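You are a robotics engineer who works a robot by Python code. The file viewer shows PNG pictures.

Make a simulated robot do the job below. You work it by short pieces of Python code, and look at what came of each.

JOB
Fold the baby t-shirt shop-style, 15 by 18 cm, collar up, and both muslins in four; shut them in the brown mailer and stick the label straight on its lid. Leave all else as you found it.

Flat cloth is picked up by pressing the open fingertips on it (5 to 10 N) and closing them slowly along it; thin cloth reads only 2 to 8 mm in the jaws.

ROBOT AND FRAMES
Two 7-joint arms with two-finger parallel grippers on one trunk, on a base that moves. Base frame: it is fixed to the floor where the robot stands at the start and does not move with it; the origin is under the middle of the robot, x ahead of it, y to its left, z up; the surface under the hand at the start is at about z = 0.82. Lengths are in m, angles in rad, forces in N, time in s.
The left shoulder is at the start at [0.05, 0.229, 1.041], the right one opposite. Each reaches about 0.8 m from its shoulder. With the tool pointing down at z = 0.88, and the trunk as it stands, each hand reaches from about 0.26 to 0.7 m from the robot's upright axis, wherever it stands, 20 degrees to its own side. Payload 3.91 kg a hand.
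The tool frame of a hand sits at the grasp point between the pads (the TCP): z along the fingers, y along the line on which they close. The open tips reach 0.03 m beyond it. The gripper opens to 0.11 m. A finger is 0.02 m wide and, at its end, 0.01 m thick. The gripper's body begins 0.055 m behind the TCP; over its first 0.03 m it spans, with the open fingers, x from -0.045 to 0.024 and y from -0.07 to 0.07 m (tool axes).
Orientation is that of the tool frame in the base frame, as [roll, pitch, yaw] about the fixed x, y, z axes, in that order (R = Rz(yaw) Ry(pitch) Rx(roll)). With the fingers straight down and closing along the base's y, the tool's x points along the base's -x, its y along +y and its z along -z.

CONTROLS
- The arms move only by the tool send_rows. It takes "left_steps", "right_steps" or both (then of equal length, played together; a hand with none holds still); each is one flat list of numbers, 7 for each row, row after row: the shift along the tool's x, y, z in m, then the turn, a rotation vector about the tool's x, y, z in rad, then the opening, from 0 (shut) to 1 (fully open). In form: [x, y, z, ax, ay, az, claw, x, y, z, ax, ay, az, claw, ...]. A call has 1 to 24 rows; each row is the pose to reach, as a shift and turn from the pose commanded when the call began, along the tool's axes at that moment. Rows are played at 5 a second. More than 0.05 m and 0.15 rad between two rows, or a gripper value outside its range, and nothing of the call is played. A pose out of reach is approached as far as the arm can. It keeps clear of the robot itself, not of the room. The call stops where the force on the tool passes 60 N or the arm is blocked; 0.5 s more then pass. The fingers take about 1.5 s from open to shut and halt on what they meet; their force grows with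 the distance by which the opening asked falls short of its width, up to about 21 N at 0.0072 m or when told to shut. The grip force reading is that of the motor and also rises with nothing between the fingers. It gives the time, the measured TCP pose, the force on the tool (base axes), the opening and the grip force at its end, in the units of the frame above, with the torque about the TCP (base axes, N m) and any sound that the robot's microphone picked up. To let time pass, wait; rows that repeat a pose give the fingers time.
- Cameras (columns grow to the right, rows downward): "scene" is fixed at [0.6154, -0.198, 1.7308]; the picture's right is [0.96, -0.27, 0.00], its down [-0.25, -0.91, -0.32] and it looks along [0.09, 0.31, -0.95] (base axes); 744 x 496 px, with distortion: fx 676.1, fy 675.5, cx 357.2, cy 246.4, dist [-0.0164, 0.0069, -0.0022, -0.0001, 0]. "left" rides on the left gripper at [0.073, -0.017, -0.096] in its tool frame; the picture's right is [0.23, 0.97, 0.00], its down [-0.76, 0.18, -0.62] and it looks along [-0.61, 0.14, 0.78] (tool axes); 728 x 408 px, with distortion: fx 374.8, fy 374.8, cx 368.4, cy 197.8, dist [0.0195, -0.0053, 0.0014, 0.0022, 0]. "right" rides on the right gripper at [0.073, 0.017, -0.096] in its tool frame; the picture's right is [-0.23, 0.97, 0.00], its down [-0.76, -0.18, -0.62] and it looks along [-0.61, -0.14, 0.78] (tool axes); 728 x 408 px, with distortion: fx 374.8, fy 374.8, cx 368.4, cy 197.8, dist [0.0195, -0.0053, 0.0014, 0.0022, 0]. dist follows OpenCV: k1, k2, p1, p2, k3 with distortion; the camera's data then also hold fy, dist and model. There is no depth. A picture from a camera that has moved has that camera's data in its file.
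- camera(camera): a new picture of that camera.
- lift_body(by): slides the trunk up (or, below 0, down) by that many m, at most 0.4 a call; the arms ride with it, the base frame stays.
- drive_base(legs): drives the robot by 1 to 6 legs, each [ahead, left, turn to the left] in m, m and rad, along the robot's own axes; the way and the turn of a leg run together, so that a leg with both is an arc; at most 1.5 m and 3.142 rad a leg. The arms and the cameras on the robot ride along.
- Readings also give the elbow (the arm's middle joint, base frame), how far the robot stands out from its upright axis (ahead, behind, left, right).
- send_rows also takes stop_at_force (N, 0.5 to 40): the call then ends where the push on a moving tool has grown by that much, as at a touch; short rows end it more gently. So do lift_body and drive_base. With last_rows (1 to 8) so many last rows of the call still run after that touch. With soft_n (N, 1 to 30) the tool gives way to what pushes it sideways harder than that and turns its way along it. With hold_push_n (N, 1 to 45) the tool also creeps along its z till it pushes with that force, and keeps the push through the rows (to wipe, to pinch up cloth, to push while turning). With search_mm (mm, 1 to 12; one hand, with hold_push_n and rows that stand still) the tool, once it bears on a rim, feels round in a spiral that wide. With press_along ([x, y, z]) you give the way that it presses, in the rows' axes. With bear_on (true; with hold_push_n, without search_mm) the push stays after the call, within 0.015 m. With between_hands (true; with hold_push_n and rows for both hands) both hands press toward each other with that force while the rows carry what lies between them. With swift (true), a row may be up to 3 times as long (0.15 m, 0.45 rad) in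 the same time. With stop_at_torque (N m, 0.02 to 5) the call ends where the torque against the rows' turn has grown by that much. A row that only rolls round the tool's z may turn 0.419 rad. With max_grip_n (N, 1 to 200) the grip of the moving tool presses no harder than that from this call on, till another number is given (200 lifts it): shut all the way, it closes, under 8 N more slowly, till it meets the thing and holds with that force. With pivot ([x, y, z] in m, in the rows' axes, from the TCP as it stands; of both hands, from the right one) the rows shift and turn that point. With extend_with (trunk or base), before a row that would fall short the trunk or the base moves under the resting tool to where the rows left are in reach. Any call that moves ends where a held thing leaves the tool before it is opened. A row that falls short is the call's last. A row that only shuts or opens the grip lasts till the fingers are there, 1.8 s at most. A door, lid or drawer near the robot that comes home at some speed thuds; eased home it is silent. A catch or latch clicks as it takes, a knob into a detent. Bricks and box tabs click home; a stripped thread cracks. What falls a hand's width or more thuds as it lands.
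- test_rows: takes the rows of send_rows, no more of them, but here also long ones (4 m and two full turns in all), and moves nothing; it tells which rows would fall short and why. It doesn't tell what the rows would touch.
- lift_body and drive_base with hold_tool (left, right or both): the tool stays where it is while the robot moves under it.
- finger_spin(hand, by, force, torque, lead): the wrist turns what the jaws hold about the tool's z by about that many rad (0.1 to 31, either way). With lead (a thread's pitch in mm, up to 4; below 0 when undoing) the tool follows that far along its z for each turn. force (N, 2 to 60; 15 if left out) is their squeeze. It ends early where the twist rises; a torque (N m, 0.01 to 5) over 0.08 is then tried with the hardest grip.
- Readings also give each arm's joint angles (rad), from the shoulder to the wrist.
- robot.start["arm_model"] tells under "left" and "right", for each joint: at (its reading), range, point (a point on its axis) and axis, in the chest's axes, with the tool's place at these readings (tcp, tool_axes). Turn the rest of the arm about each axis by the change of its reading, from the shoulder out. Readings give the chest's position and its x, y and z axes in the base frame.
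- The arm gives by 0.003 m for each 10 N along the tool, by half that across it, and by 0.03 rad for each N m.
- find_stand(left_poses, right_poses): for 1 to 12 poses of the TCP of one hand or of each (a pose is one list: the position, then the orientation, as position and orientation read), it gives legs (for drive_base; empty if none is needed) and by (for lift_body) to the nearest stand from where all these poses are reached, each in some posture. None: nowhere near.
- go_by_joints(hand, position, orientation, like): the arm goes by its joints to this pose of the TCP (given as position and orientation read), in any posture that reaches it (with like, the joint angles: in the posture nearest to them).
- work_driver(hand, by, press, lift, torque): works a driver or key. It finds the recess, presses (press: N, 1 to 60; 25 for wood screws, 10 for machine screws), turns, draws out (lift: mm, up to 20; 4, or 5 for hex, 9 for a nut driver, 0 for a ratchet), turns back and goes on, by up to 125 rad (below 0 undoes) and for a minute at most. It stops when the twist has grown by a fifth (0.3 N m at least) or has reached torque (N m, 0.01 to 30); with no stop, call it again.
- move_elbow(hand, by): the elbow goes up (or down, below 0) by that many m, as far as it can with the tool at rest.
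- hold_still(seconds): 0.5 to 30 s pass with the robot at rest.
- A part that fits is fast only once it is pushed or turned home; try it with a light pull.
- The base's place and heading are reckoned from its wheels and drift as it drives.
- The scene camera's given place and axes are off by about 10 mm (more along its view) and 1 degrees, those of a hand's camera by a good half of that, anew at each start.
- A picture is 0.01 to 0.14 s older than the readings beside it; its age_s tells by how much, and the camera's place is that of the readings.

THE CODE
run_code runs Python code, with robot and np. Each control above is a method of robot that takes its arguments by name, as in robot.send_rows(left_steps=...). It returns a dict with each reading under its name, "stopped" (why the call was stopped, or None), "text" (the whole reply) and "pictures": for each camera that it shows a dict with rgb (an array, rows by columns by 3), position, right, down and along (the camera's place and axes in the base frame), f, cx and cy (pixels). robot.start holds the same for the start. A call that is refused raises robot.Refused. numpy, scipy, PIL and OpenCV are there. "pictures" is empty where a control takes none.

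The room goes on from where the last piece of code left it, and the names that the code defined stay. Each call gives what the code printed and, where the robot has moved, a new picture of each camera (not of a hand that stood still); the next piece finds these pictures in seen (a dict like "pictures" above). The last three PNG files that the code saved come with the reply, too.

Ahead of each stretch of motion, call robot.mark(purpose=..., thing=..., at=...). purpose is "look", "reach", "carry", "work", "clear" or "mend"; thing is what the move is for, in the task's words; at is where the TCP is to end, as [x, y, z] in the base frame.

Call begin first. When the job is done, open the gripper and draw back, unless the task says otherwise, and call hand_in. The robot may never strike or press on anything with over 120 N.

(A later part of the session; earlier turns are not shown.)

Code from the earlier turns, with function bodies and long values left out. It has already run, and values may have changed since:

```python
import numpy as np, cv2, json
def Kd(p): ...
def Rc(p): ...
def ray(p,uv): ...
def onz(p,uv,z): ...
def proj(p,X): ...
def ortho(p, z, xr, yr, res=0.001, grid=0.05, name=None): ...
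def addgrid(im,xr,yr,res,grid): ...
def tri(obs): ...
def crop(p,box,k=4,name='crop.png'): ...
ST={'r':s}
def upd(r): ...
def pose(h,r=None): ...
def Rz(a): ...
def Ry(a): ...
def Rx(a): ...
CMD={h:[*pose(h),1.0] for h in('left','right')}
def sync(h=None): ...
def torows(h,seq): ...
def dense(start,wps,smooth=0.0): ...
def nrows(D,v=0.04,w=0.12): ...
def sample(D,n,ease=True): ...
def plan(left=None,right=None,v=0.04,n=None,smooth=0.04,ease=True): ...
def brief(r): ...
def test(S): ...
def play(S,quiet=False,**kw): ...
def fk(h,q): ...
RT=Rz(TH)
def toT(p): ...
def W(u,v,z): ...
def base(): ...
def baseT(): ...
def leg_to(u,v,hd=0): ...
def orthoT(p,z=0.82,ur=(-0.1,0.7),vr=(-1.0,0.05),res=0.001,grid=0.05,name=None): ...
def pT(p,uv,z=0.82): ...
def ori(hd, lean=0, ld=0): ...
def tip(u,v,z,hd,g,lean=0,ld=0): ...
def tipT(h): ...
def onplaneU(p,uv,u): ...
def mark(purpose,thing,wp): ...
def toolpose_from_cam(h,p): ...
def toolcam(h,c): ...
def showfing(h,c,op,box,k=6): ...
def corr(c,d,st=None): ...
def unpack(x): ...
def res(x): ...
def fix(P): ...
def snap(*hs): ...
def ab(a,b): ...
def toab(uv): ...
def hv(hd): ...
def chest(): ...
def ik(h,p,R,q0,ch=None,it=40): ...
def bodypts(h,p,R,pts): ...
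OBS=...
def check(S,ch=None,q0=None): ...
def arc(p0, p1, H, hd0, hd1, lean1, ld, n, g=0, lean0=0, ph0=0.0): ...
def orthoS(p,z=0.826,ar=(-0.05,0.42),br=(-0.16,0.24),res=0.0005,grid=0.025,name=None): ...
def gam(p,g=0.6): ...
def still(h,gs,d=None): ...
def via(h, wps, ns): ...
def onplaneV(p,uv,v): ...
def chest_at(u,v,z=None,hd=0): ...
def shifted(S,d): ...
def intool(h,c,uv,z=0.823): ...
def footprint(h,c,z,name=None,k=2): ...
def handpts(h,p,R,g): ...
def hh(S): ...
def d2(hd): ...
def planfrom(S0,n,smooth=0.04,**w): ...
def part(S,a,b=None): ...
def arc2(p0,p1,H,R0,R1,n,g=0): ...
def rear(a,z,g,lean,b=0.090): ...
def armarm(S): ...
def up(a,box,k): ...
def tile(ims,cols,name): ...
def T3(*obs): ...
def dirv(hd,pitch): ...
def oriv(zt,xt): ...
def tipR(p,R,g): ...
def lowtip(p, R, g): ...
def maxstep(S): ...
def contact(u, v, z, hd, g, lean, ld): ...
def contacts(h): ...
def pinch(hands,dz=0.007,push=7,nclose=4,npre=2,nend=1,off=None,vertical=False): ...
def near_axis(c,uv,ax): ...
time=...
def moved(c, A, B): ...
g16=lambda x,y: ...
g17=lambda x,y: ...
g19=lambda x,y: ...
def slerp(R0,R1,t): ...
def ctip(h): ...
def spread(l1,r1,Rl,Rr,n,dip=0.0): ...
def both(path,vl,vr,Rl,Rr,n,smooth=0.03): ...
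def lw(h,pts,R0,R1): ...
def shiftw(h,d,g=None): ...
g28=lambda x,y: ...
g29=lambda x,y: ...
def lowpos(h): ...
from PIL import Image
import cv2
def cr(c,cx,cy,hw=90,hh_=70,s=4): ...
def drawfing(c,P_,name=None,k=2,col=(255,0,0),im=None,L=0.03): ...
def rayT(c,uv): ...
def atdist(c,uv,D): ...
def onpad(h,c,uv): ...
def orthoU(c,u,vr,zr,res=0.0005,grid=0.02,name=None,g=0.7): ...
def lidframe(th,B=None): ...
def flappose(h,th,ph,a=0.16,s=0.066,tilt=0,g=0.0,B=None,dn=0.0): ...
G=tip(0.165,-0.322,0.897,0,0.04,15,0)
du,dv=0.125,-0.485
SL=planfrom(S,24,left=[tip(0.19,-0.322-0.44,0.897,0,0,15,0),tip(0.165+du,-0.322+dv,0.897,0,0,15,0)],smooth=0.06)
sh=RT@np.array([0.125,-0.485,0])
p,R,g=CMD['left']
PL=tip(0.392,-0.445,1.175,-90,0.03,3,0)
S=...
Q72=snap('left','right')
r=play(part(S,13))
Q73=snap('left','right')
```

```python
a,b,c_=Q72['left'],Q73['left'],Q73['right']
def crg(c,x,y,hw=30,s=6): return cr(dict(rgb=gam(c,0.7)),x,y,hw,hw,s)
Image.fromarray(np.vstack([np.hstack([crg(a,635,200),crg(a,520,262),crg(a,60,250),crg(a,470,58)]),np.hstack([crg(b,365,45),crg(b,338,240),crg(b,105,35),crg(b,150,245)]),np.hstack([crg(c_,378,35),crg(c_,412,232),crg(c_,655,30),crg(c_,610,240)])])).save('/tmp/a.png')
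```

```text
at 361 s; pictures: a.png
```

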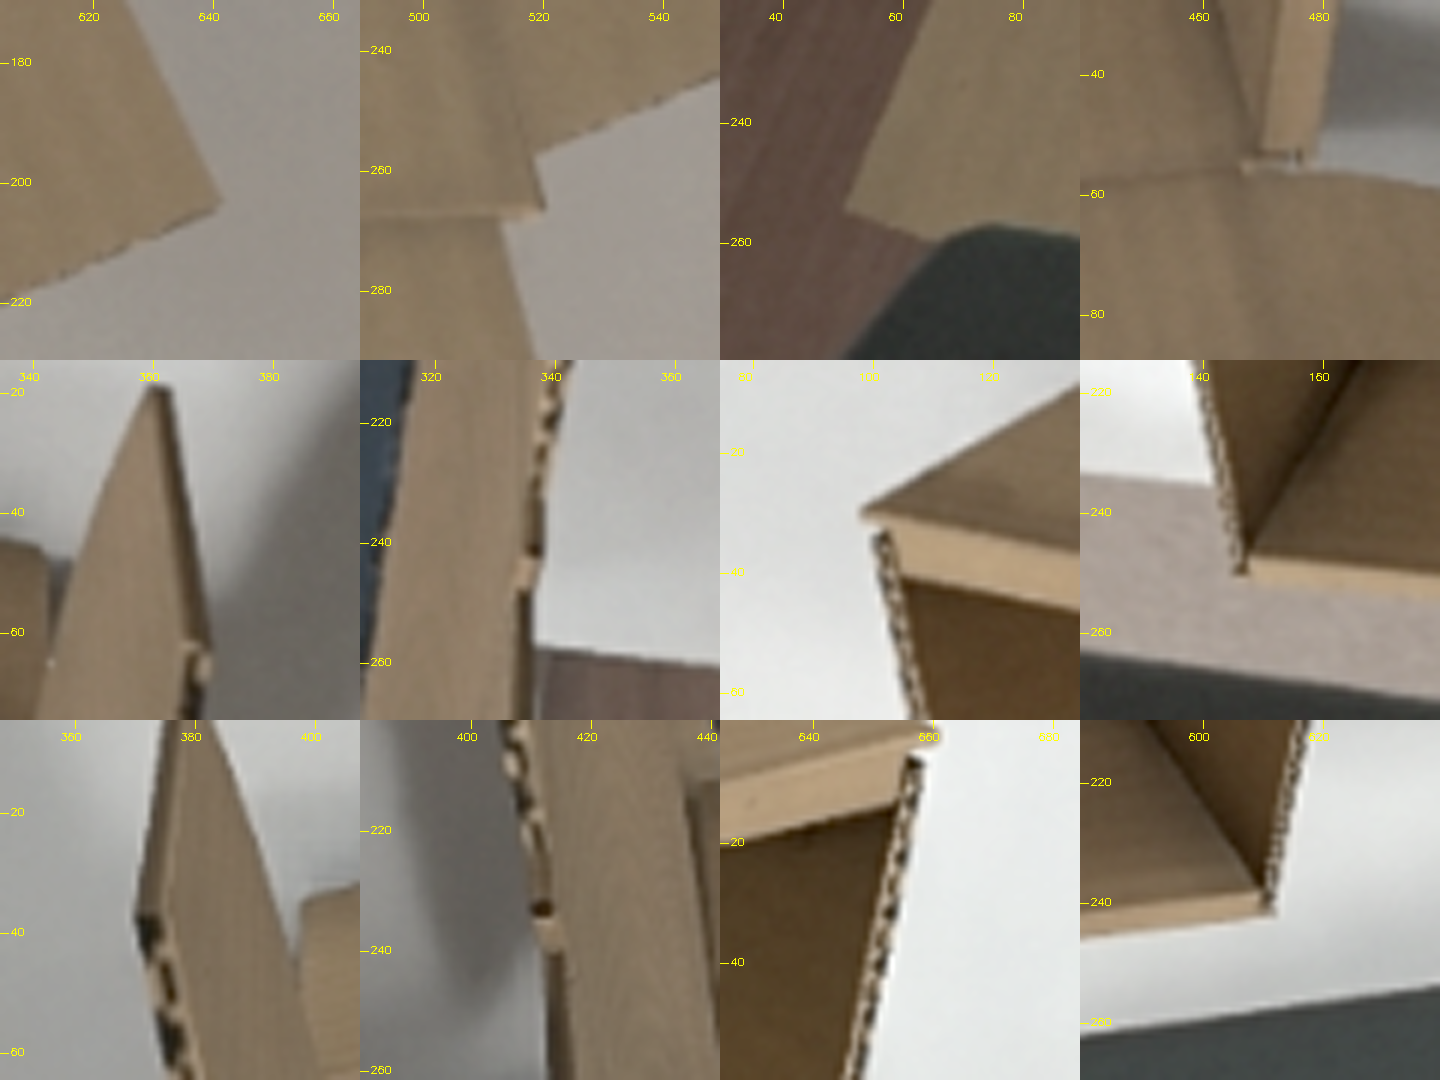

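```python
print('L flap tip top (inner face)'); T3((a,(641,203.5)),(b,(365,61.5)))
print('L lid corner'); T3((a,(520,266)),(b,(333.5,243)))
print('R flap tip top'); T3((a,(50.5,254)),(c_,(375,36.5)))
print('front-left inner rim'); T3((b,(106,41)),(c_,(609.5,237.5)))
print('front-right inner rim'); T3((b,(148,247)),(c_,(653.5,13)))
print('R lid corner by plane', onplaneU(c_,(414,235),0.399), 'L', onplaneU(b,(333.5,243),0.397))
print(pT(c_,(414,235),1.141),pT(b,(333.5,243),1.141), pT(c_,(372.5,37),1.10), pT(b,(367.5,62),1.10))
print(pT(b,(106,41),0.922),pT(b,(148,247),0.922),pT(c_,(609.5,237.5),0.922),pT(c_,(653.5,13),0.922))
```

```text
L flap tip top (inner face)
[ 0.3947 -0.4287  1.1028] [[-0.3, 0.2], [-0.2, -0.3]]
L lid corner
[ 0.3954 -0.5225  1.1432] [[-0.7, 1.1], [-0.5, -1.5]]
R flap tip top
[ 0.3979 -0.8878  1.1013] [[-0.2, -0.1], [-0.2, 0.3]]
front-left inner rim
[ 0.1741 -0.5241  0.9227] [[-1.5, -0.0], [-1.1, -0.2]]
front-right inner rim
[ 0.1778 -0.8053  0.9256] [[-0.6, 0.1], [-1.1, 0.1]]
R lid corner by plane [[ 0.399  -0.7685  1.1206]] L [[ 0.397  -0.5314  1.1359]]
[ 0.3966 -0.7884  1.141 ] [ 0.3962 -0.526   1.141 ] [ 0.3992 -0.8876  1.1   ] [ 0.3965 -0.4298  1.1   ]
[ 0.1751 -0.5242  0.922 ] [ 0.1768 -0.8091  0.922 ] [ 0.1724 -0.5227  0.922 ] [ 0.175  -0.8038  0.922 ]
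at 361 s; pictures: none, as the robot has not moved
```

```python
BX=dict(uh=0.3975,vc=-0.6595,zh=0.921,yaw=0.5,hw=0.137)
GL=flappose('left',0,0,a=0.160,s=0.07,g=0.024); GR=flappose('right',0,0,a=0.158,s=0.07,g=0.024)
S=plan(left=[GL],right=[GR],n=6)
Sall={h:S[h]+[flappose(h,0,ph,a=0.159,s=0.07) for ph in np.linspace(0,96,9)[1:]]+[flappose(h,th,95,a=0.159,s=0.07) for th in np.linspace(0,48,7)[1:]] for h in S}
t=test(Sall); hh(Sall); armarm(Sall)
if 'every row' in t['text']:
    mark('reach','brown mailer',GL)
    r=play(S); print(tipT('left'),tipT('right'))
    Q74=snap('left','right')
```

```text
every row is in reach
hand-hand min 0.116 at 13
arm-arm min 0.116 at 13
t=362.4 stop=None
 left: T=[ 0.3962 -0.4521  1.107 ] F=[-0.2, 0.1, -0.1] open=0.0242 gf=0.0 q=[1.693, 0.494, -1.466, 1.025, 1.576, -1.772, -1.019]
 right: T=[ 0.3996 -0.8671  1.1093] F=[-0.3, -0.2, 0.4] open=0.0229 gf=0.1 q=[1.672, 0.396, -1.408, 0.963, 1.536, -1.787, -1.014]
 left joints allow a turn about the tool's z of: [1.92, -4.014]
 right joints allow a turn about the tool's z of: [4.014, -1.92]
 stops so far: 1
[ 0.3962 -0.452   1.077 ] [ 0.3996 -0.867   1.0793]
at 362 s; pictures: scene, right, left
```

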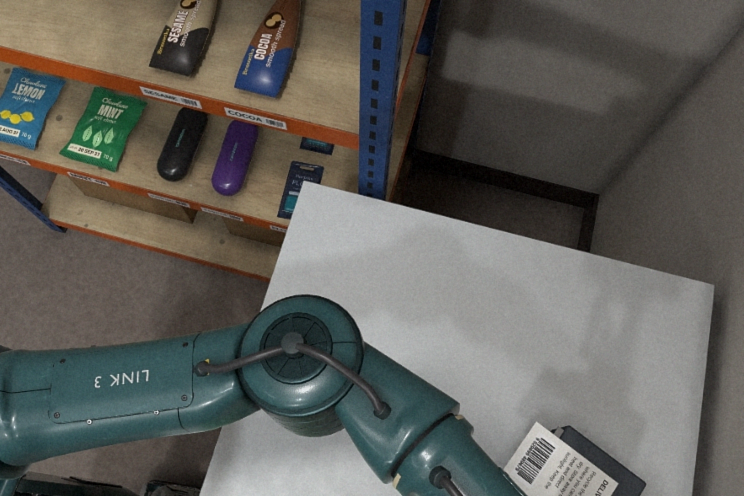

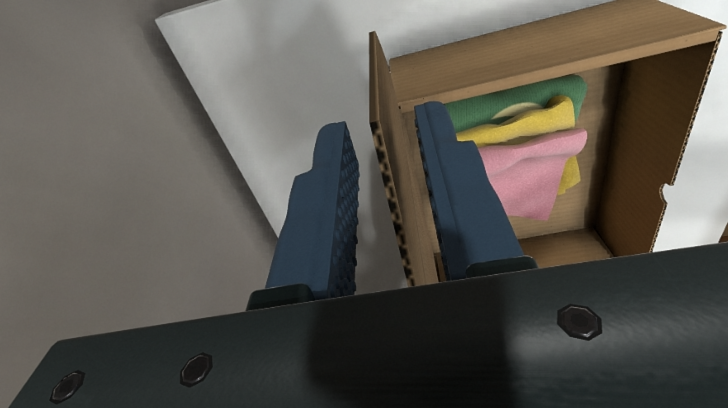

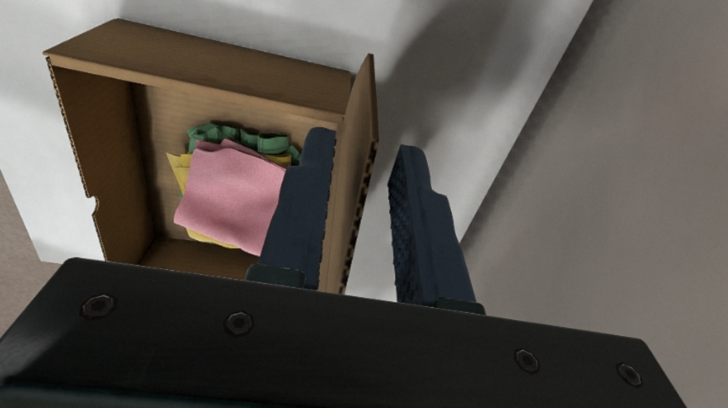

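```python
AA={'left':0.160,'right':0.158}
def ft(r): 
    for h in ('left','right'): print(h,'F(T)',(np.array(r[h+'_force'])@RT).round(1),'Tq(T)',(np.array(r[h+'_ft_torque'])@RT).round(3),'open',r[h+'_opening'],'gf',r[h+'_grip_force'],'tip',tipT(h))
    print(r['stopped'],[ (k,r[k]) for k in r if 'sound' in k or 'hear' in k])
mark('work','brown mailer',flappose('left',0,96,a=0.16,s=0.07))
ft(ST['r'])
r=play({h:[flappose(h,0,0,a=AA[h],s=0.07,g=g) for g in (0.012,0.004,0,0)] for h in AA},max_grip_n=8,quiet=True); ft(r)
r=play({h:[flappose(h,0,ph,a=AA[h],s=0.07) for ph in (3,9,16,24,32)] for h in AA},quiet=True); ft(r)
Q75=snap('left','right')
```

```text
left F(T) [-0.2 -0.  -0.1] Tq(T) [ 0.004 -0.045  0.   ] open 0.0242 gf 0.0 tip [ 0.3962 -0.452   1.077 ]
right F(T) [-0.2 -0.3  0.4] Tq(T) [ 0.033 -0.015  0.01 ] open 0.0229 gf 0.1 tip [ 0.3996 -0.867   1.0793]
None []
left F(T) [ 0.2  0.1 -0.4] Tq(T) [0.008 0.063 0.03 ] open 0.0028 gf 8.3 tip [ 0.3957 -0.4514  1.0771]
right F(T) [-0.6 -0.6 -0.1] Tq(T) [ 0.053 -0.05   0.07 ] open 0.0028 gf 8.8 tip [ 0.3997 -0.8666  1.079 ]
None []
left F(T) [-0.3  1.5  0.2] Tq(T) [ 0.029  0.088 -0.12 ] open 0.0028 gf 9.2 tip [ 0.3587 -0.4621  1.0772]
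right F(T) [ 0.3 -2.4 -0.1] Tq(T) [ 0.095 -0.06   0.13 ] open 0.0028 gf 9.2 tip [ 0.3623 -0.8569  1.0794]
None []
at 367 s; pictures: scene, right, left
```

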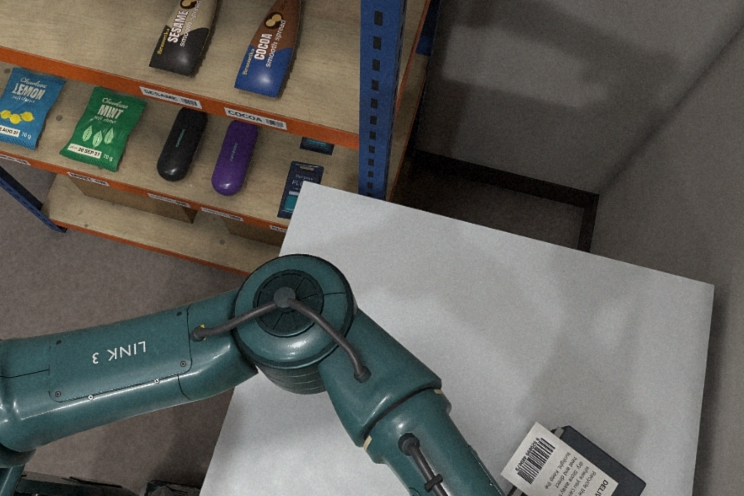

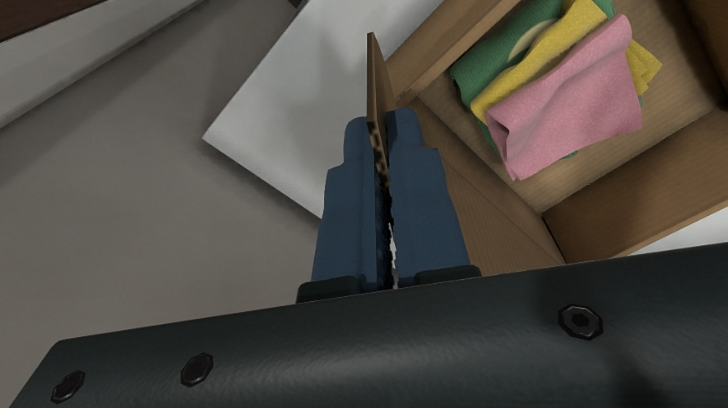

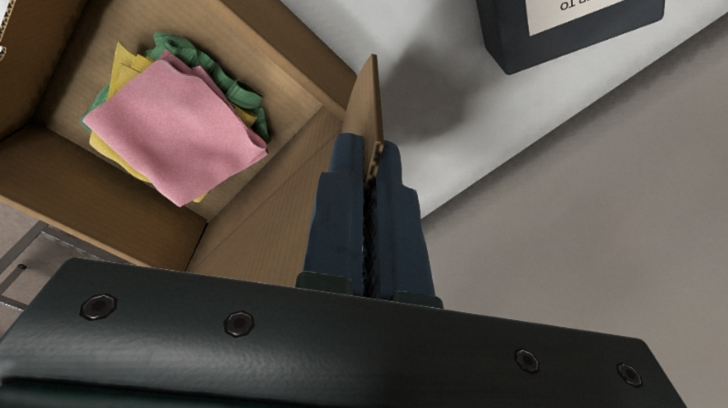

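```python
def Mflap(r,ph):
    for h in ('left','right'):
        sg=1 if h=='left' else -1; F=np.array(r[h+'_force'])@RT; Tq=np.array(r[h+'_ft_torque'])@RT; f=np.radians(ph)
        rr=0.07*np.array([-np.sin(f),sg*np.cos(f)]); print(h,'M about crease',round(Tq[2]+rr[0]*F[1]-rr[1]*F[0],3))
Mflap(r,32)
r=play({h:[flappose(h,0,ph,a=AA[h],s=0.07) for ph in (36,43,51,59,67,75,83,90,96,99)] for h in AA},quiet=True); ft(r); Mflap(r,99)
Q76=snap('left','right')
```

```text
left M about crease -0.156
right M about crease 0.236
left F(T) [ 0.  -0.2 -0.3] Tq(T) [-0.002  0.022 -0.17 ] open 0.0031 gf 9.1 tip [ 0.3276 -0.5329  1.0779]
right F(T) [-0.7  0.3  0. ] Tq(T) [0.007 0.027 0.18 ] open 0.0028 gf 9.0 tip [ 0.3297 -0.7865  1.0791]
None []
left M about crease -0.154
right M about crease 0.171
at 369 s; pictures: scene, right, left
```

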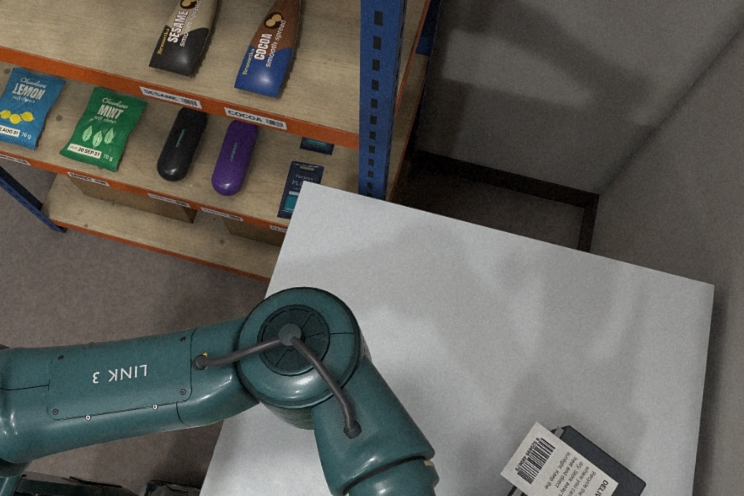

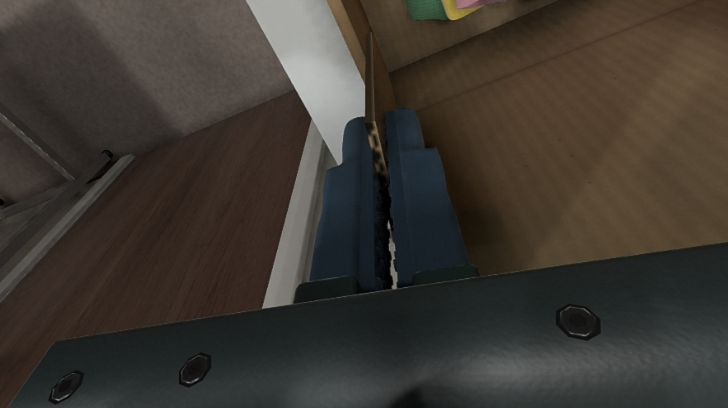

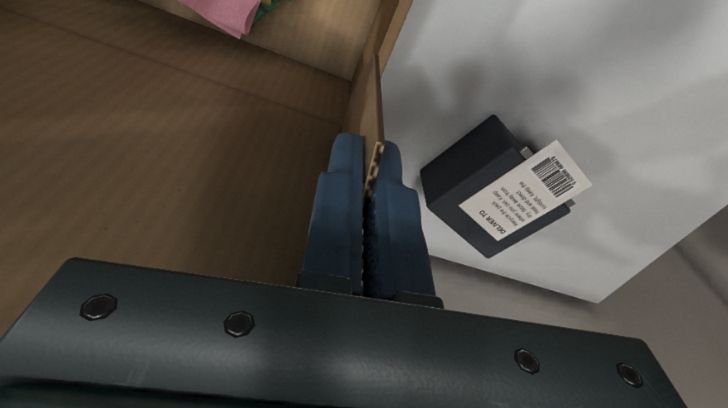

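```python
mark('work','brown mailer',flappose('left',48,94,a=0.16,s=0.07))
r=play({h:[flappose(h,th,ph,a=AA[h],s=0.07) for th,ph in ((1.5,98),(5,97),(10,96),(15,95),(20,95),(24,95))] for h in AA},max_grip_n=18,quiet=True); ft(r)
Q77=snap('left','right')
```

```text
left F(T) [0.6 0.1 1. ] Tq(T) [ 0.13   0.114 -0.08 ] open 0.0025 gf 21.8 tip [ 0.2672 -0.5292  1.0361]
right F(T) [-0.6 -1.3 -0.3] Tq(T) [ 0.132 -0.083  0.17 ] open 0.0025 gf 21.0 tip [ 0.2707 -0.7912  1.0375]
None []
at 371 s; pictures: scene, right, left
```

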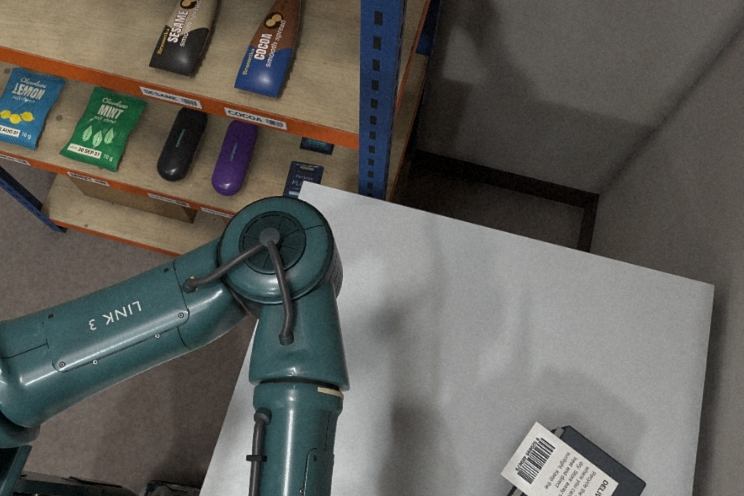

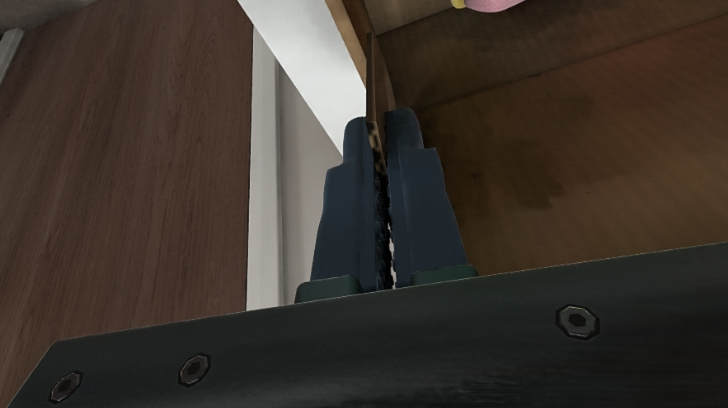

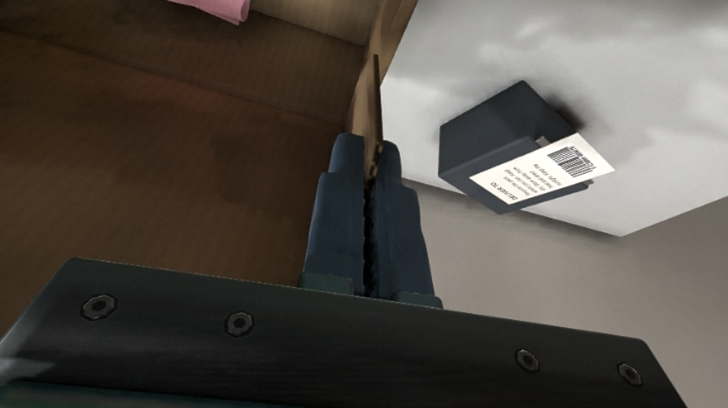

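```python
S={h:[flappose(h,th,ph,a=AA[h],s=0.07) for th,ph in ((26,95),(31,94.5),(36,94),(41,93.5),(46,93),(50,92.5),(52,92))] for h in AA}
t=test(S)
if 'every row' in t['text']:
    r=play(S,quiet=True); ft(r); print(r['left_joint angles'],r['right_joint angles'])
    Q78=snap('left','right')
```

```text
every row is in reach
left F(T) [1.4 0.8 3.4] Tq(T) [ 0.15  -0.131  0.07 ] open 0.0025 gf 20.6 tip [ 0.2274 -0.5255  0.9622]
right F(T) [-2.4 -2.  -0.3] Tq(T) [ 0.226 -0.296  0.38 ] open 0.0025 gf 21.3 tip [ 0.2309 -0.7958  0.9645]
None []
[1.386, 0.815, -1.878, 2.461, 0.25, -1.587, 1.829] [1.377, 0.71, -1.841, 2.414, 0.281, -1.607, 1.819]
at 373 s; pictures: scene, right, left
```

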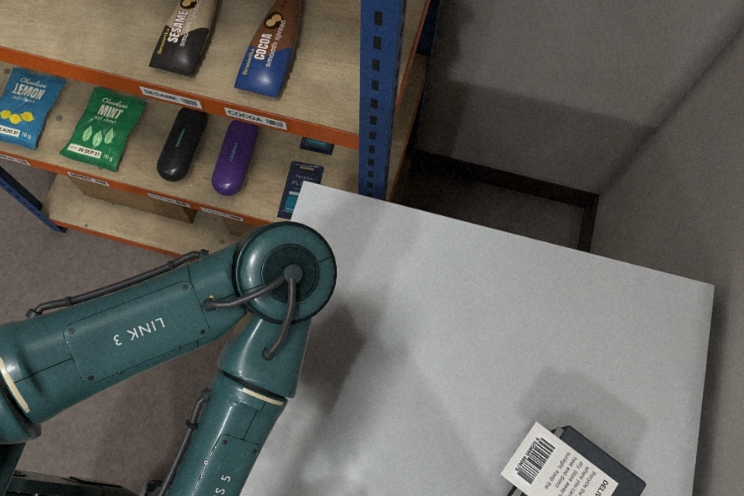

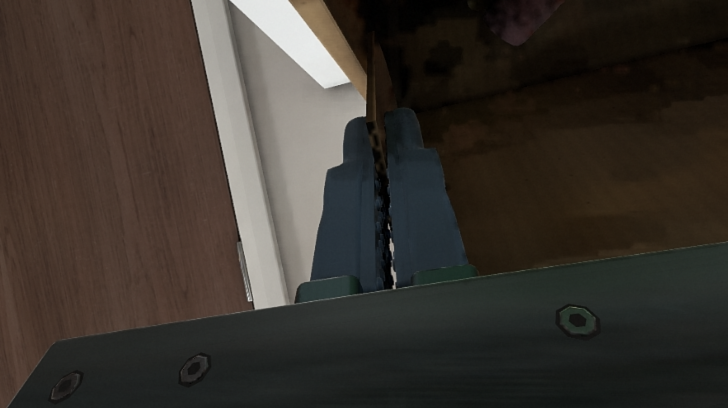

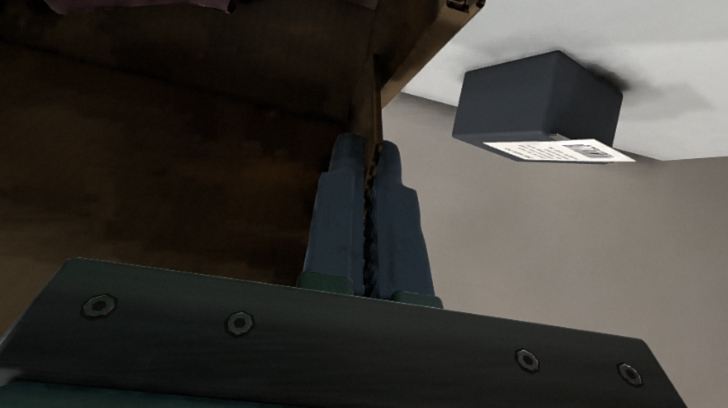

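```python
mark('clear','brown mailer',flappose('left',52,92,a=0.16,s=0.07))
S={h:[flappose(h,52,92,a=AA[h],s=0.07,g=g) for g in (0.008,0.016,0.024)] for h in AA}
r=play(S,quiet=True); ft(r); time.sleep(0.7)
Q79=snap('left','right')
Image.fromarray(np.vstack([gam(Q79['left'],0.45),gam(Q79['right'],0.45)])).resize((1092,1224)).save('/tmp/a.png')
```

```text
left F(T) [-0.3  0.1 -0.3] Tq(T) [-0.003 -0.072 -0.01 ] open 0.0242 gf 0.1 tip [ 0.2268 -0.5251  0.9607]
right F(T) [-1.  -1.7 -0.3] Tq(T) [ 0.172 -0.071  0.2  ] open 0.0242 gf 0.1 tip [ 0.2314 -0.7962  0.964 ]
None []
at 375 s; pictures: scene, right, left, a.png
```

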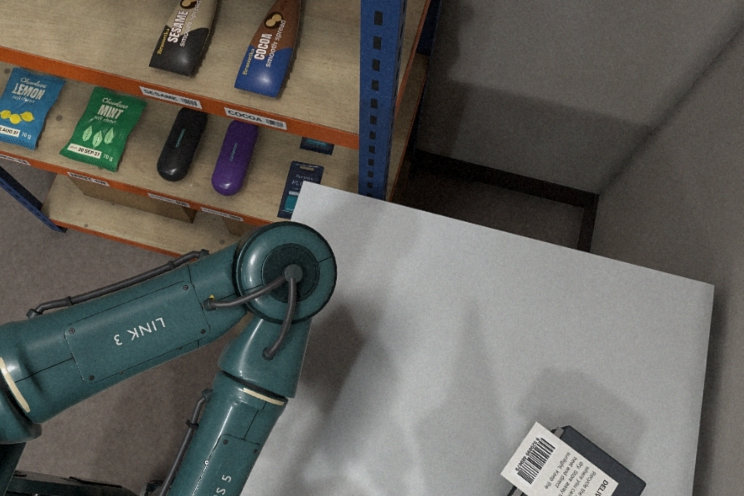

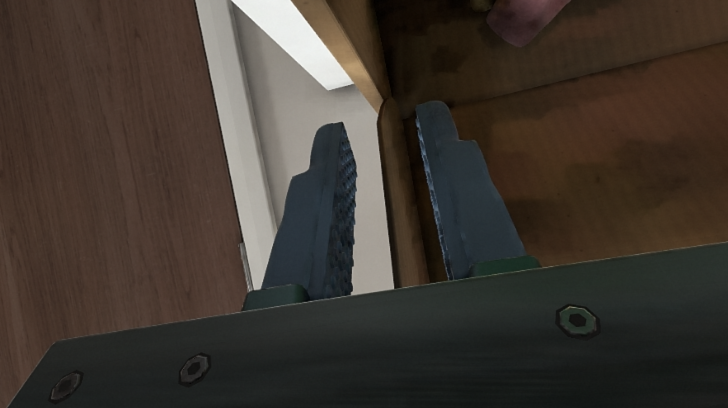

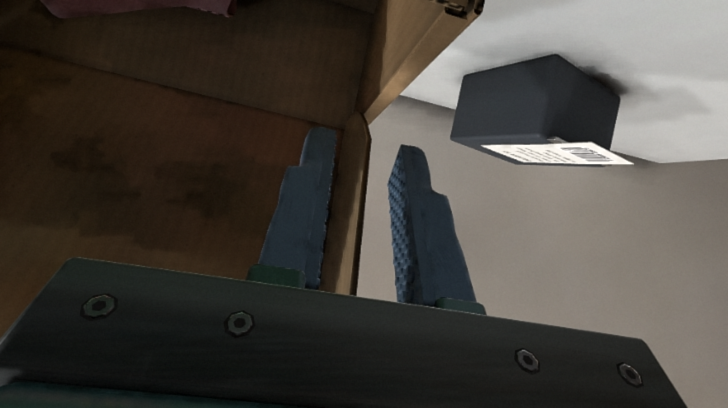

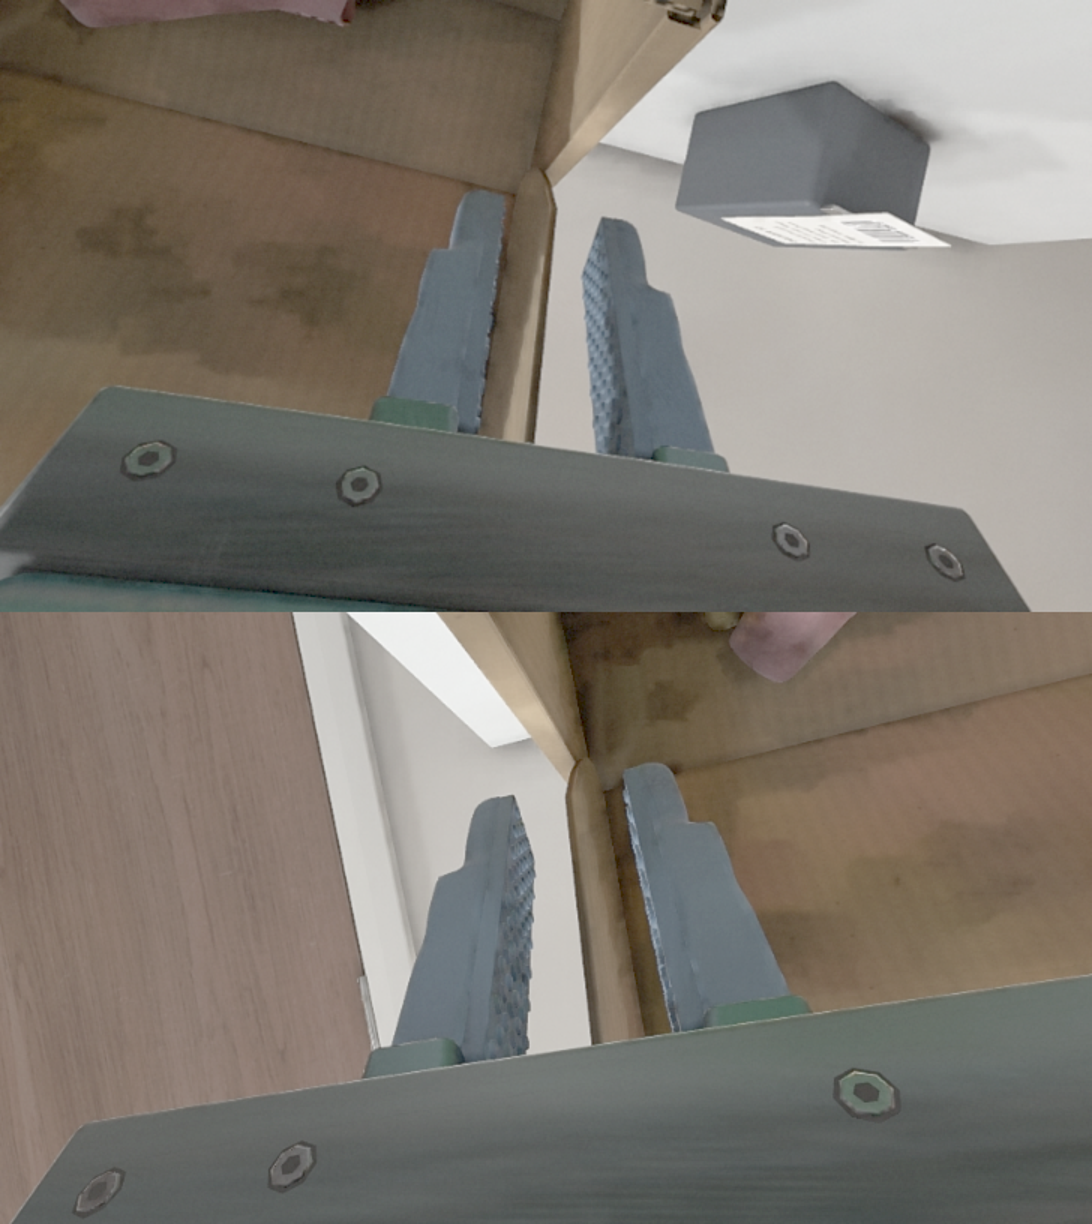

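```python
CURVE=[(0,0.003),(0.02,0.004),(0.04,0.017),(0.06,0.038),(0.08,0.068),(0.093,0.092),(0.093,0.181),(0,0.213),(0,0.22)]
def boxlines(th,phl,phr,psi=0,B=None):
    B=B or BX; o,ea,en,ev=lidframe(th,B); L=[]
    for sg,ph in ((1,phl),(-1,phr)):
        f=np.radians(ph); er=sg*np.cos(f)*ev+np.sin(f)*en
        L.append([o+sg*ev*B['hw']+ea*a+er*s for s,a in CURVE]+[o+sg*ev*B['hw']])
    cz=o+ea*0.221; ef=np.cos(np.radians(psi))*ea+np.sin(np.radians(psi))*en
    L.append([o+ev*B['hw'],o-ev*B['hw']]); L.append([cz+ev*B['hw'],cz-ev*B['hw']])
    L.append([cz+ev*0.133,cz+ev*0.133+ef*FL,cz-ev*0.133+ef*FL,cz-ev*0.133])
    eu=Rz(B['yaw'])@np.array([1.,0,0])
    for w in (0.1415,0.1515): L.append([o+ev*w,o+ev*w-eu*0.2225,o-ev*w-eu*0.2225,o-ev*w])
    return L
FL=0.08
def overlay(c,L,k=2,g=0.5,col=(255,0,0)):
    im=cv2.resize(gam(c,g),None,fx=k,fy=k,interpolation=cv2.INTER_CUBIC)
    for pl in L:
        pts=np.vstack([np.linspace(a,b,12) for a,b in zip(pl[:-1],pl[1:])]); uv=proj(c,pts@RT.T+W(0,0,0))
        for a,b in zip(uv[:-1],uv[1:]):
            if np.abs(a).max()<2000 and np.abs(b).max()<2000: cv2.line(im,tuple(((a+.5)*k).astype(int)),tuple(((b+.5)*k).astype(int)),col,1)
    return im
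from scipy.optimize import least_squares
for h,uv in (('left',(369.5,138)),('right',(378,120))):
    def res(x):
        L=boxlines(x[0],x[1],x[1]); p=L[0 if h=='left' else 1][5]; return proj(Q79[h],W(*p))[0]-np.array(uv)
    print(h,least_squares(res,[25,85]).x)
L=boxlines(22,86,86)
Image.fromarray(np.vstack([overlay(Q79[h],L)[:700,300:1200] for h in ('left','right')])).save('/tmp/a.png')
```

```text
left [34.2018 86.1422]
right [32.4989 88.308 ]
at 375 s; pictures: a.png
```

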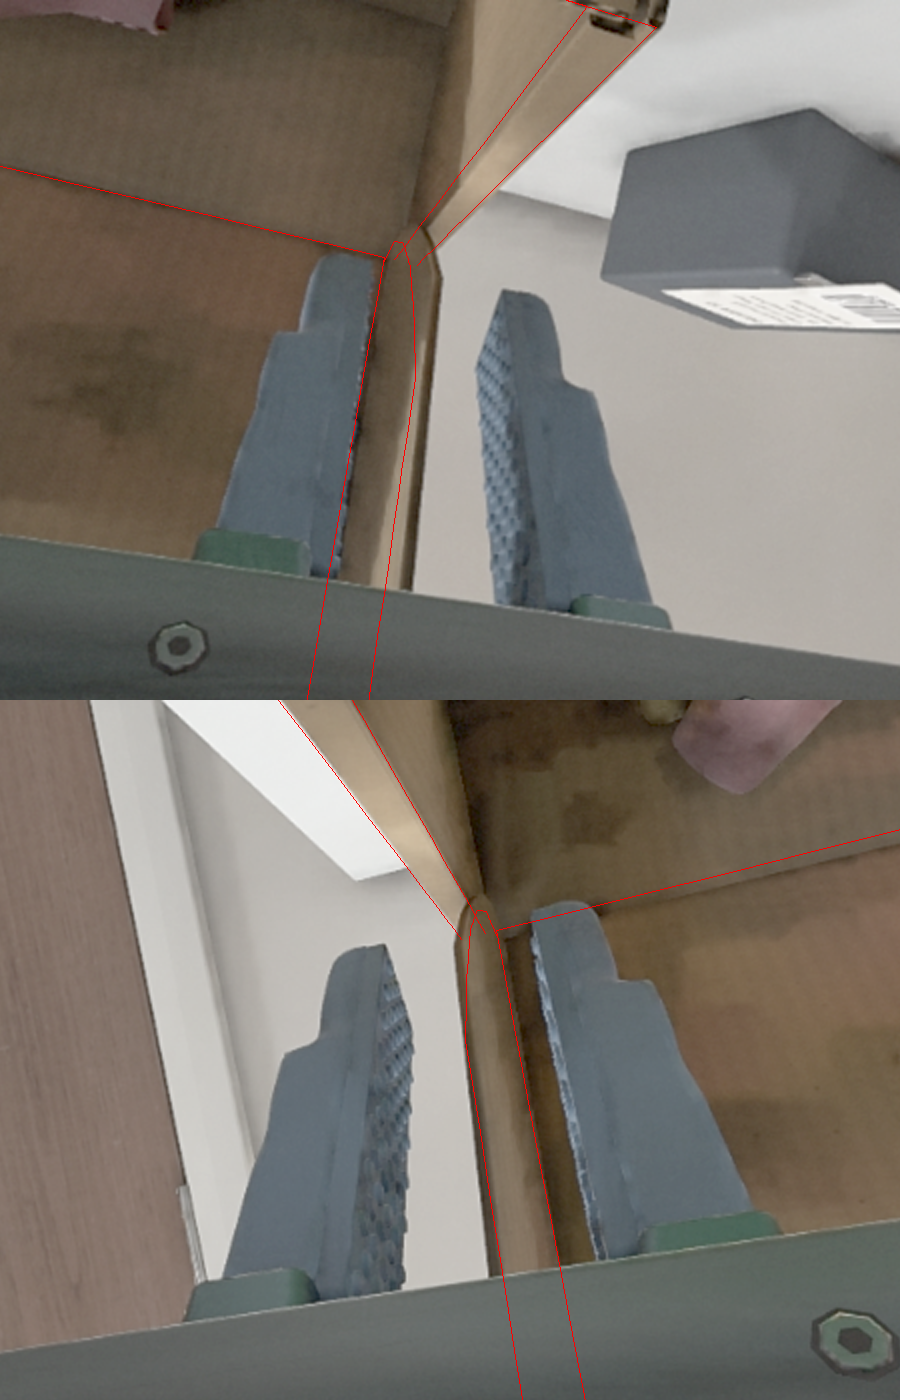

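```python
LL=0.221
def frontpose(h,th,psi,r=0.057,vin=0.119,g=0.0,B=None,off=(0,0,0)):
    B=B or BX; o,ea,en,ev=lidframe(th,B); sg=1 if h=='left' else -1; f=np.radians(psi); ef=np.cos(f)*ea+np.sin(f)*en
    return tipR(o+ea*LL+ef*r+sg*ev*vin+np.array(off),oriv(-sg*ev,-ef),g)
PA=frontpose('left',33,0,vin=0.165,g=0.04)
Rl0,Rr0=CMD['left'][1],CMD['right'][1]
PB=tip(0.335,-0.72,1.13,10,0.06,5,0)
S=plan(left=[tipR((0.222,-0.475,0.968),slerp(Rl0,PA[1],0.12),0.024),tipR((0.225,-0.462,1.05),slerp(Rl0,PA[1],0.6),0.03),PA],
       right=[tipR((0.226,-0.85,0.972),slerp(Rr0,PB[1],0.08),0.024),tipR((0.28,-0.885,1.08),slerp(Rr0,PB[1],0.6),0.03),tipR((0.345,-0.85,1.135),slerp(Rr0,PB[1],0.95),0.05),PB],n=18,smooth=0.03)
maxstep(S); t=test(S); armarm(S)
seq=[frontpose('left',33,0)]+[frontpose('left',th,ps) for th,ps in ((37,20),(42,40),(47,60),(52,80),(57,98),(63,102),(71,102))]
t=test({'left':S['left'][1::2]+seq})
q=ST['r']['left_joint angles']
for i,P_ in enumerate(S['left']+seq):
    q,e,pts=ik('left',P_[0],P_[1],q)
    if i%3==2 or i>17: print(i,round(e,4),q.round(2),'elbow',toT(pts[3]).round(2),'wrist',toT(pts[5]).round(2))
```

```text
left maxstep 0.025 0.126
right maxstep 0.028 0.084
left hand would fall short: row 3, 4, 5, 6, 7, 8, 13, 14, 15, 16, 17, 18 (row 3: joint 4 at its end (1 is at the shoulder); short by 0.025 m and 0.122 rad; another posture of the arm reaches the last pose; with extend_with the robot looks for a place from which the rows are in reach)
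arm-arm min 0.139 at 0
left hand would fall short: row 2, 3, 4, 15 (row 2: joint 4 at its end (1 is at the shoulder); short by 0.035 m and 0.244 rad; another posture of the arm reaches the last pose; with extend_with the robot looks for a place from which the rows are in reach)
2 0.0128 [ 1.41  1.19 -2.02  2.51 -0.05 -1.17  1.68] elbow [-0.01 -0.16  1.17] wrist [ 0.04 -0.44  1.08]
5 0.0001 [ 1.45  1.49 -2.05  2.48 -0.34 -0.58  1.61] elbow [-0.1  -0.14  1.19] wrist [ 0.04 -0.38  1.08]
8 0.0 [ 1.54  1.61 -2.06  2.32 -1.78 -0.16  2.85] elbow [-0.14 -0.13  1.19] wrist [ 0.07 -0.32  1.08]
11 0.2525 [ 0.09  1.56 -0.47  2.13 -2.86 -0.48  3.  ] elbow [-0.12 -0.13  1.19] wrist [ 0.12 -0.28  1.1 ]
14 0.28 [ 2.43  1.26 -2.57  1.96 -2.64 -0.9   3.  ] elbow [-0.06 -0.15  1.27] wrist [ 0.19 -0.29  1.21]
17 0.2406 [ 2.37  1.03 -2.57  1.79 -2.54 -1.2   3.  ] elbow [-0.01 -0.19  1.31] wrist [ 0.24 -0.31  1.22]
18 0.1994 [ 2.33  0.91 -2.57  1.85 -2.41 -1.13  3.  ] elbow [ 0.01 -0.21  1.33] wrist [ 0.24 -0.36  1.21]
19 0.0328 [ 2.18  1.07 -2.57  1.9  -2.62 -1.01  3.  ] elbow [-0.   -0.18  1.28] wrist [ 0.22 -0.33  1.14]
20 0.0 [ 2.04  1.15 -2.53  1.95 -2.71 -0.96  2.59] elbow [-0.01 -0.17  1.25] wrist [ 0.19 -0.32  1.09]
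21 0.0 [ 1.85  1.17 -2.43  1.94 -2.76 -0.95  2.08] elbow [-0.01 -0.16  1.23] wrist [ 0.18 -0.32  1.05]
22 0.0 [ 1.66  1.15 -2.32  1.88 -2.78 -0.96  1.59] elbow [-0.   -0.17  1.2 ] wrist [ 0.18 -0.32  1.02]
23 0.0 [ 1.51  1.11 -2.22  1.79 -2.8  -0.99  1.16] elbow [ 0.01 -0.17  1.18] wrist [ 0.19 -0.32  0.99]
24 0.0 [ 1.41  1.09 -2.18  1.74 -2.81 -1.01  0.94] elbow [ 0.01 -0.18  1.17] wrist [ 0.18 -0.32  0.97]
25 0.0 [ 1.31  1.05 -2.15  1.68 -2.8  -1.03  0.74] elbow [ 0.02 -0.19  1.15] wrist [ 0.18 -0.32  0.94]
at 375 s; pictures: scene
```

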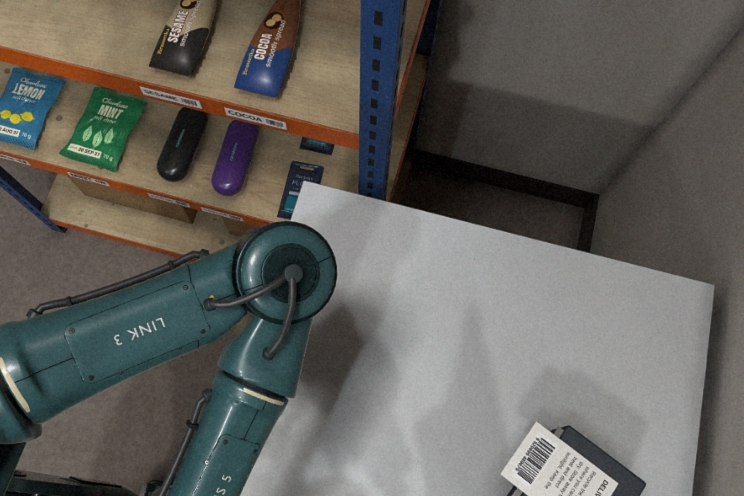

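```python
def jpose(h,q,g):
    c,A=chest(); t_,R_,pp,_=fk(h,q); return (A@t_+c,A@R_,g)
def boxcloud(th,psi,ph=87,B=None):
    B=B or BX; o,ea,en,ev=lidframe(th,B); P_=[]; f=np.radians(psi); ef=np.cos(f)*ea+np.sin(f)*en; eu=Rz(B['yaw'])@np.array([1.,0,0])
    for v in np.linspace(-1,1,29):
        for a in np.linspace(0,LL,23): P_.append(o+ea*a+ev*v*0.137)
        for r_ in np.linspace(0.005,FL,9): P_.append(o+ea*LL+ef*r_+ev*v*0.133)
        for z in (0,-0.02,-0.05,-0.09):
            P_.append(o-eu*0.225+ev*v*0.15+[0,0,z]); P_.append(o+ev*v*0.15+[0,0,z])
    for sg in (1,-1):
        f=np.radians(ph); er=sg*np.cos(f)*ev+np.sin(f)*en
        for s in np.linspace(0,0.093,11):
            for a in np.linspace(np.interp(s,[c[0] for c in CURVE[:6]],[c[1] for c in CURVE[:6]]),0.213-0.344*s,18): P_.append(o+sg*ev*B['hw']+ea*a+er*s)
        for x in np.linspace(0,0.225,24):
            for w in (0.1415,0.1515): P_.append(o-eu*x+sg*ev*w)
            for z in (-0.03,-0.06): P_.append(o-eu*x+sg*ev*0.1515+[0,0,z])
    return np.array(P_)@RT.T+W(0,0,0)
def clr(h,seq,cloud,q0=None):
    q=np.array(q0 if q0 is not None else ST['r'][h+'_joint angles']); out=[]
    for p,R,g in seq:
        q,e,pts=ik(h,p,R,q); A_,ra=handpts(h,p,R,g); F=np.array([pts[3]*(1-t)+pts[5]*t for t in np.linspace(0,1,8)])
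        A_=np.vstack([A_,F]); ra=np.r_[ra,[0.06,0.055]+[0.045]*6]
        out.append(round(float((np.linalg.norm(A_[:,None]-cloud[None],axis=2).min(1)-ra).min()),3))
    print(h,'clear',out)
qs=np.array(ST['r']['left_joint angles'])
for q3 in (-1.5,-1.9):
    qe,e,pts=ik('left',PA[0],PA[1],[1.6,1.1,q3,1.8,0.0,1.15,0.5]); print('end',round(e,4),qe.round(2),toT(pts[3]))
    q=qe
    for P_ in seq:
        q,e,pts=ik('left',P_[0],P_[1],q); print('   ',round(e,4),q.round(2),'elbow',toT(pts[3]).round(2))
    tr=[jpose('left',qs*(1-t)+qe*t,0.25) for t in np.linspace(0,1,13)]
    print([toT(p+0.03*R[:,2]).round(2).tolist() for p,R,g in tr])
```

```text
end 0.0 [ 1.52  1.26 -1.66  1.73  0.03  1.09  0.84] [-0.0301 -0.1563  1.1958]
    0.0 [ 1.51  1.19 -1.66  1.8   0.04  0.95  0.83] elbow [-0.01 -0.17  1.19]
    0.0 [ 1.39  1.26 -1.6   1.9   0.02  0.91  0.36] elbow [-0.03 -0.16  1.18]
    0.0 [ 1.24  1.3  -1.56  1.95  0.    0.9  -0.18] elbow [-0.05 -0.15  1.17]
    0.0 [ 1.09  1.29 -1.52  1.94 -0.01  0.9  -0.72] elbow [-0.05 -0.15  1.16]
    0.0 [ 0.97  1.24 -1.47  1.88 -0.03  0.92 -1.22] elbow [-0.04 -0.16  1.14]
    0.0 [ 0.87  1.18 -1.41  1.79 -0.06  0.95 -1.65] elbow [-0.04 -0.17  1.12]
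    0.0 [ 0.8   1.15 -1.39  1.74 -0.08  0.97 -1.87] elbow [-0.04 -0.17  1.1 ]
    0.0 [ 0.73  1.1  -1.38  1.68 -0.09  0.99 -2.06] elbow [-0.04 -0.18  1.09]
[[0.23, -0.52, 0.96], [0.25, -0.55, 0.96], [0.27, -0.56, 0.97], [0.29, -0.58, 0.98], [0.3, -0.59, 1.0], [0.31, -0.6, 1.02], [0.32, -0.6, 1.04], [0.32, -0.59, 1.06], [0.31, -0.58, 1.08], [0.3, -0.57, 1.1], [0.29, -0.55, 1.12], [0.27, -0.52, 1.14], [0.24, -0.5, 1.15]]
end 0.0 [ 1.7   1.25 -1.89  1.73  0.12  1.09  0.77] [-0.0275 -0.1575  1.2127]
    0.0 [ 1.69  1.18 -1.88  1.8   0.15  0.95  0.75] elbow [-0.01 -0.17  1.21]
    0.0 [ 1.57  1.25 -1.82  1.9   0.1   0.92  0.28] elbow [-0.03 -0.16  1.2 ]
    0.0 [ 1.43  1.29 -1.77  1.95  0.08  0.9  -0.25] elbow [-0.04 -0.15  1.18]
    0.0 [ 1.28  1.28 -1.73  1.94  0.07  0.9  -0.79] elbow [-0.04 -0.15  1.17]
    0.0 [ 1.14  1.24 -1.68  1.88  0.06  0.92 -1.3 ] elbow [-0.04 -0.16  1.15]
    0.0 [ 1.04  1.18 -1.62  1.79  0.04  0.95 -1.74] elbow [-0.03 -0.17  1.13]
    0.0 [ 0.97  1.15 -1.6   1.74  0.03  0.97 -1.95] elbow [-0.03 -0.17  1.12]
    0.0 [ 0.89  1.11 -1.58  1.68  0.02  0.99 -2.15] elbow [-0.02 -0.18  1.11]
[[0.23, -0.52, 0.96], [0.25, -0.54, 0.96], [0.27, -0.56, 0.97], [0.29, -0.57, 0.98], [0.3, -0.58, 0.99], [0.31, -0.59, 1.01], [0.31, -0.59, 1.03], [0.32, -0.59, 1.05], [0.31, -0.58, 1.07], [0.3, -0.57, 1.09], [0.29, -0.55, 1.12], [0.27, -0.52, 1.14], [0.24, -0.5, 1.15]]
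at 375 s; pictures: none, as the robot has not moved
```

```python
def jpath(h,qs,qe,tips,gs,n,wt=None):
    # tip follows the given polyline, wrist joints and swivel run linearly
    D=dense((W(*tips[0]),np.eye(3),0),[(W(*p),np.eye(3),0) for p in tips[1:]],0.03); P_=[x[0] for x in sample(D,n)]
    tt=np.arange(1,n+1)/n; tt=0.5*tt+0.5*(3*tt**2-2*tt**3); x=qs[[0,1,3]].copy(); out=[]; Q_=[]
    for p,t in zip(P_,tt):
        t2=wt(t) if wt else t
        q=qs*(1-t2)+qe*t2
        def res(x):
            qq=q.copy(); qq[[0,1,3]]=x; a,R,_=jpose(h,qq,0); return a+0.03*R[:,2]-p
        x=least_squares(res,x).x; q[[0,1,3]]=x; Q_.append(q); out.append(jpose(h,q,(gs[0]*(1-t)+gs[1]*t)/0.11))
    return out,np.array(Q_)
qe,e,pts=ik('left',PA[0],PA[1],[1.6,1.1,-1.8,1.8,0.0,1.15,0.5])
p0=tipT('left'); pe=toT(PA[0]+0.03*PA[1][:,2])
Lq,QQ=jpath('left',qs,qe,[p0,(0.232,-0.475,0.965),(0.25,-0.455,1.02),(0.255,-0.455,1.12),pe],(0.024,0.04),20)
print(QQ[[0,1,2,3,4,6,9,12,15,19]].round(2))
cloud=boxcloud(33,0)
S={'left':Lq,'right':sample(dense(tuple(CMD['right']),[tipR((0.228,-0.85,0.972),slerp(Rr0,PB[1],0.1),0.024),tipR((0.28,-0.885,1.08),slerp(Rr0,PB[1],0.6),0.03),tipR((0.345,-0.85,1.135),slerp(Rr0,PB[1],0.95),0.05),PB],0.03),20)}
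maxstep(S); t=test(S); clr('left',S['left'],cloud); clr('right',S['right'],cloud); armarm(S)
```

```text
[[ 1.39  0.87 -1.87  2.47  0.25 -1.51  1.8 ]
 [ 1.39  0.95 -1.87  2.48  0.24 -1.41  1.76]
 [ 1.39  1.05 -1.87  2.49  0.24 -1.3   1.72]
 [ 1.4   1.15 -1.87  2.5   0.23 -1.18  1.67]
 [ 1.41  1.25 -1.87  2.5   0.22 -1.04  1.62]
 [ 1.44  1.41 -1.86  2.47  0.2  -0.74  1.5 ]
 [ 1.49  1.57 -1.85  2.37  0.17 -0.25  1.31]
 [ 1.54  1.6  -1.85  2.2   0.15  0.25  1.12]
 [ 1.61  1.49 -1.84  1.98  0.12  0.68  0.95]
 [ 1.66  1.25 -1.83  1.73  0.09  1.09  0.79]]
left maxstep 0.015 0.147
right maxstep 0.025 0.075
every row is in reach
left clear [0.023, 0.02, 0.015, 0.015, 0.018, 0.022, 0.027, 0.032, 0.036, 0.04, 0.044, 0.049, 0.055, 0.061, 0.064, 0.059, 0.052, 0.044, 0.039, 0.038]
right clear [0.021, 0.016, 0.015, 0.02, 0.024, 0.031, 0.037, 0.023, 0.017, 0.019, 0.031, 0.044, 0.052, 0.056, 0.056, 0.054, 0.052, 0.05, 0.049, 0.048]
arm-arm min 0.138 at 0
at 375 s; pictures: scene
```

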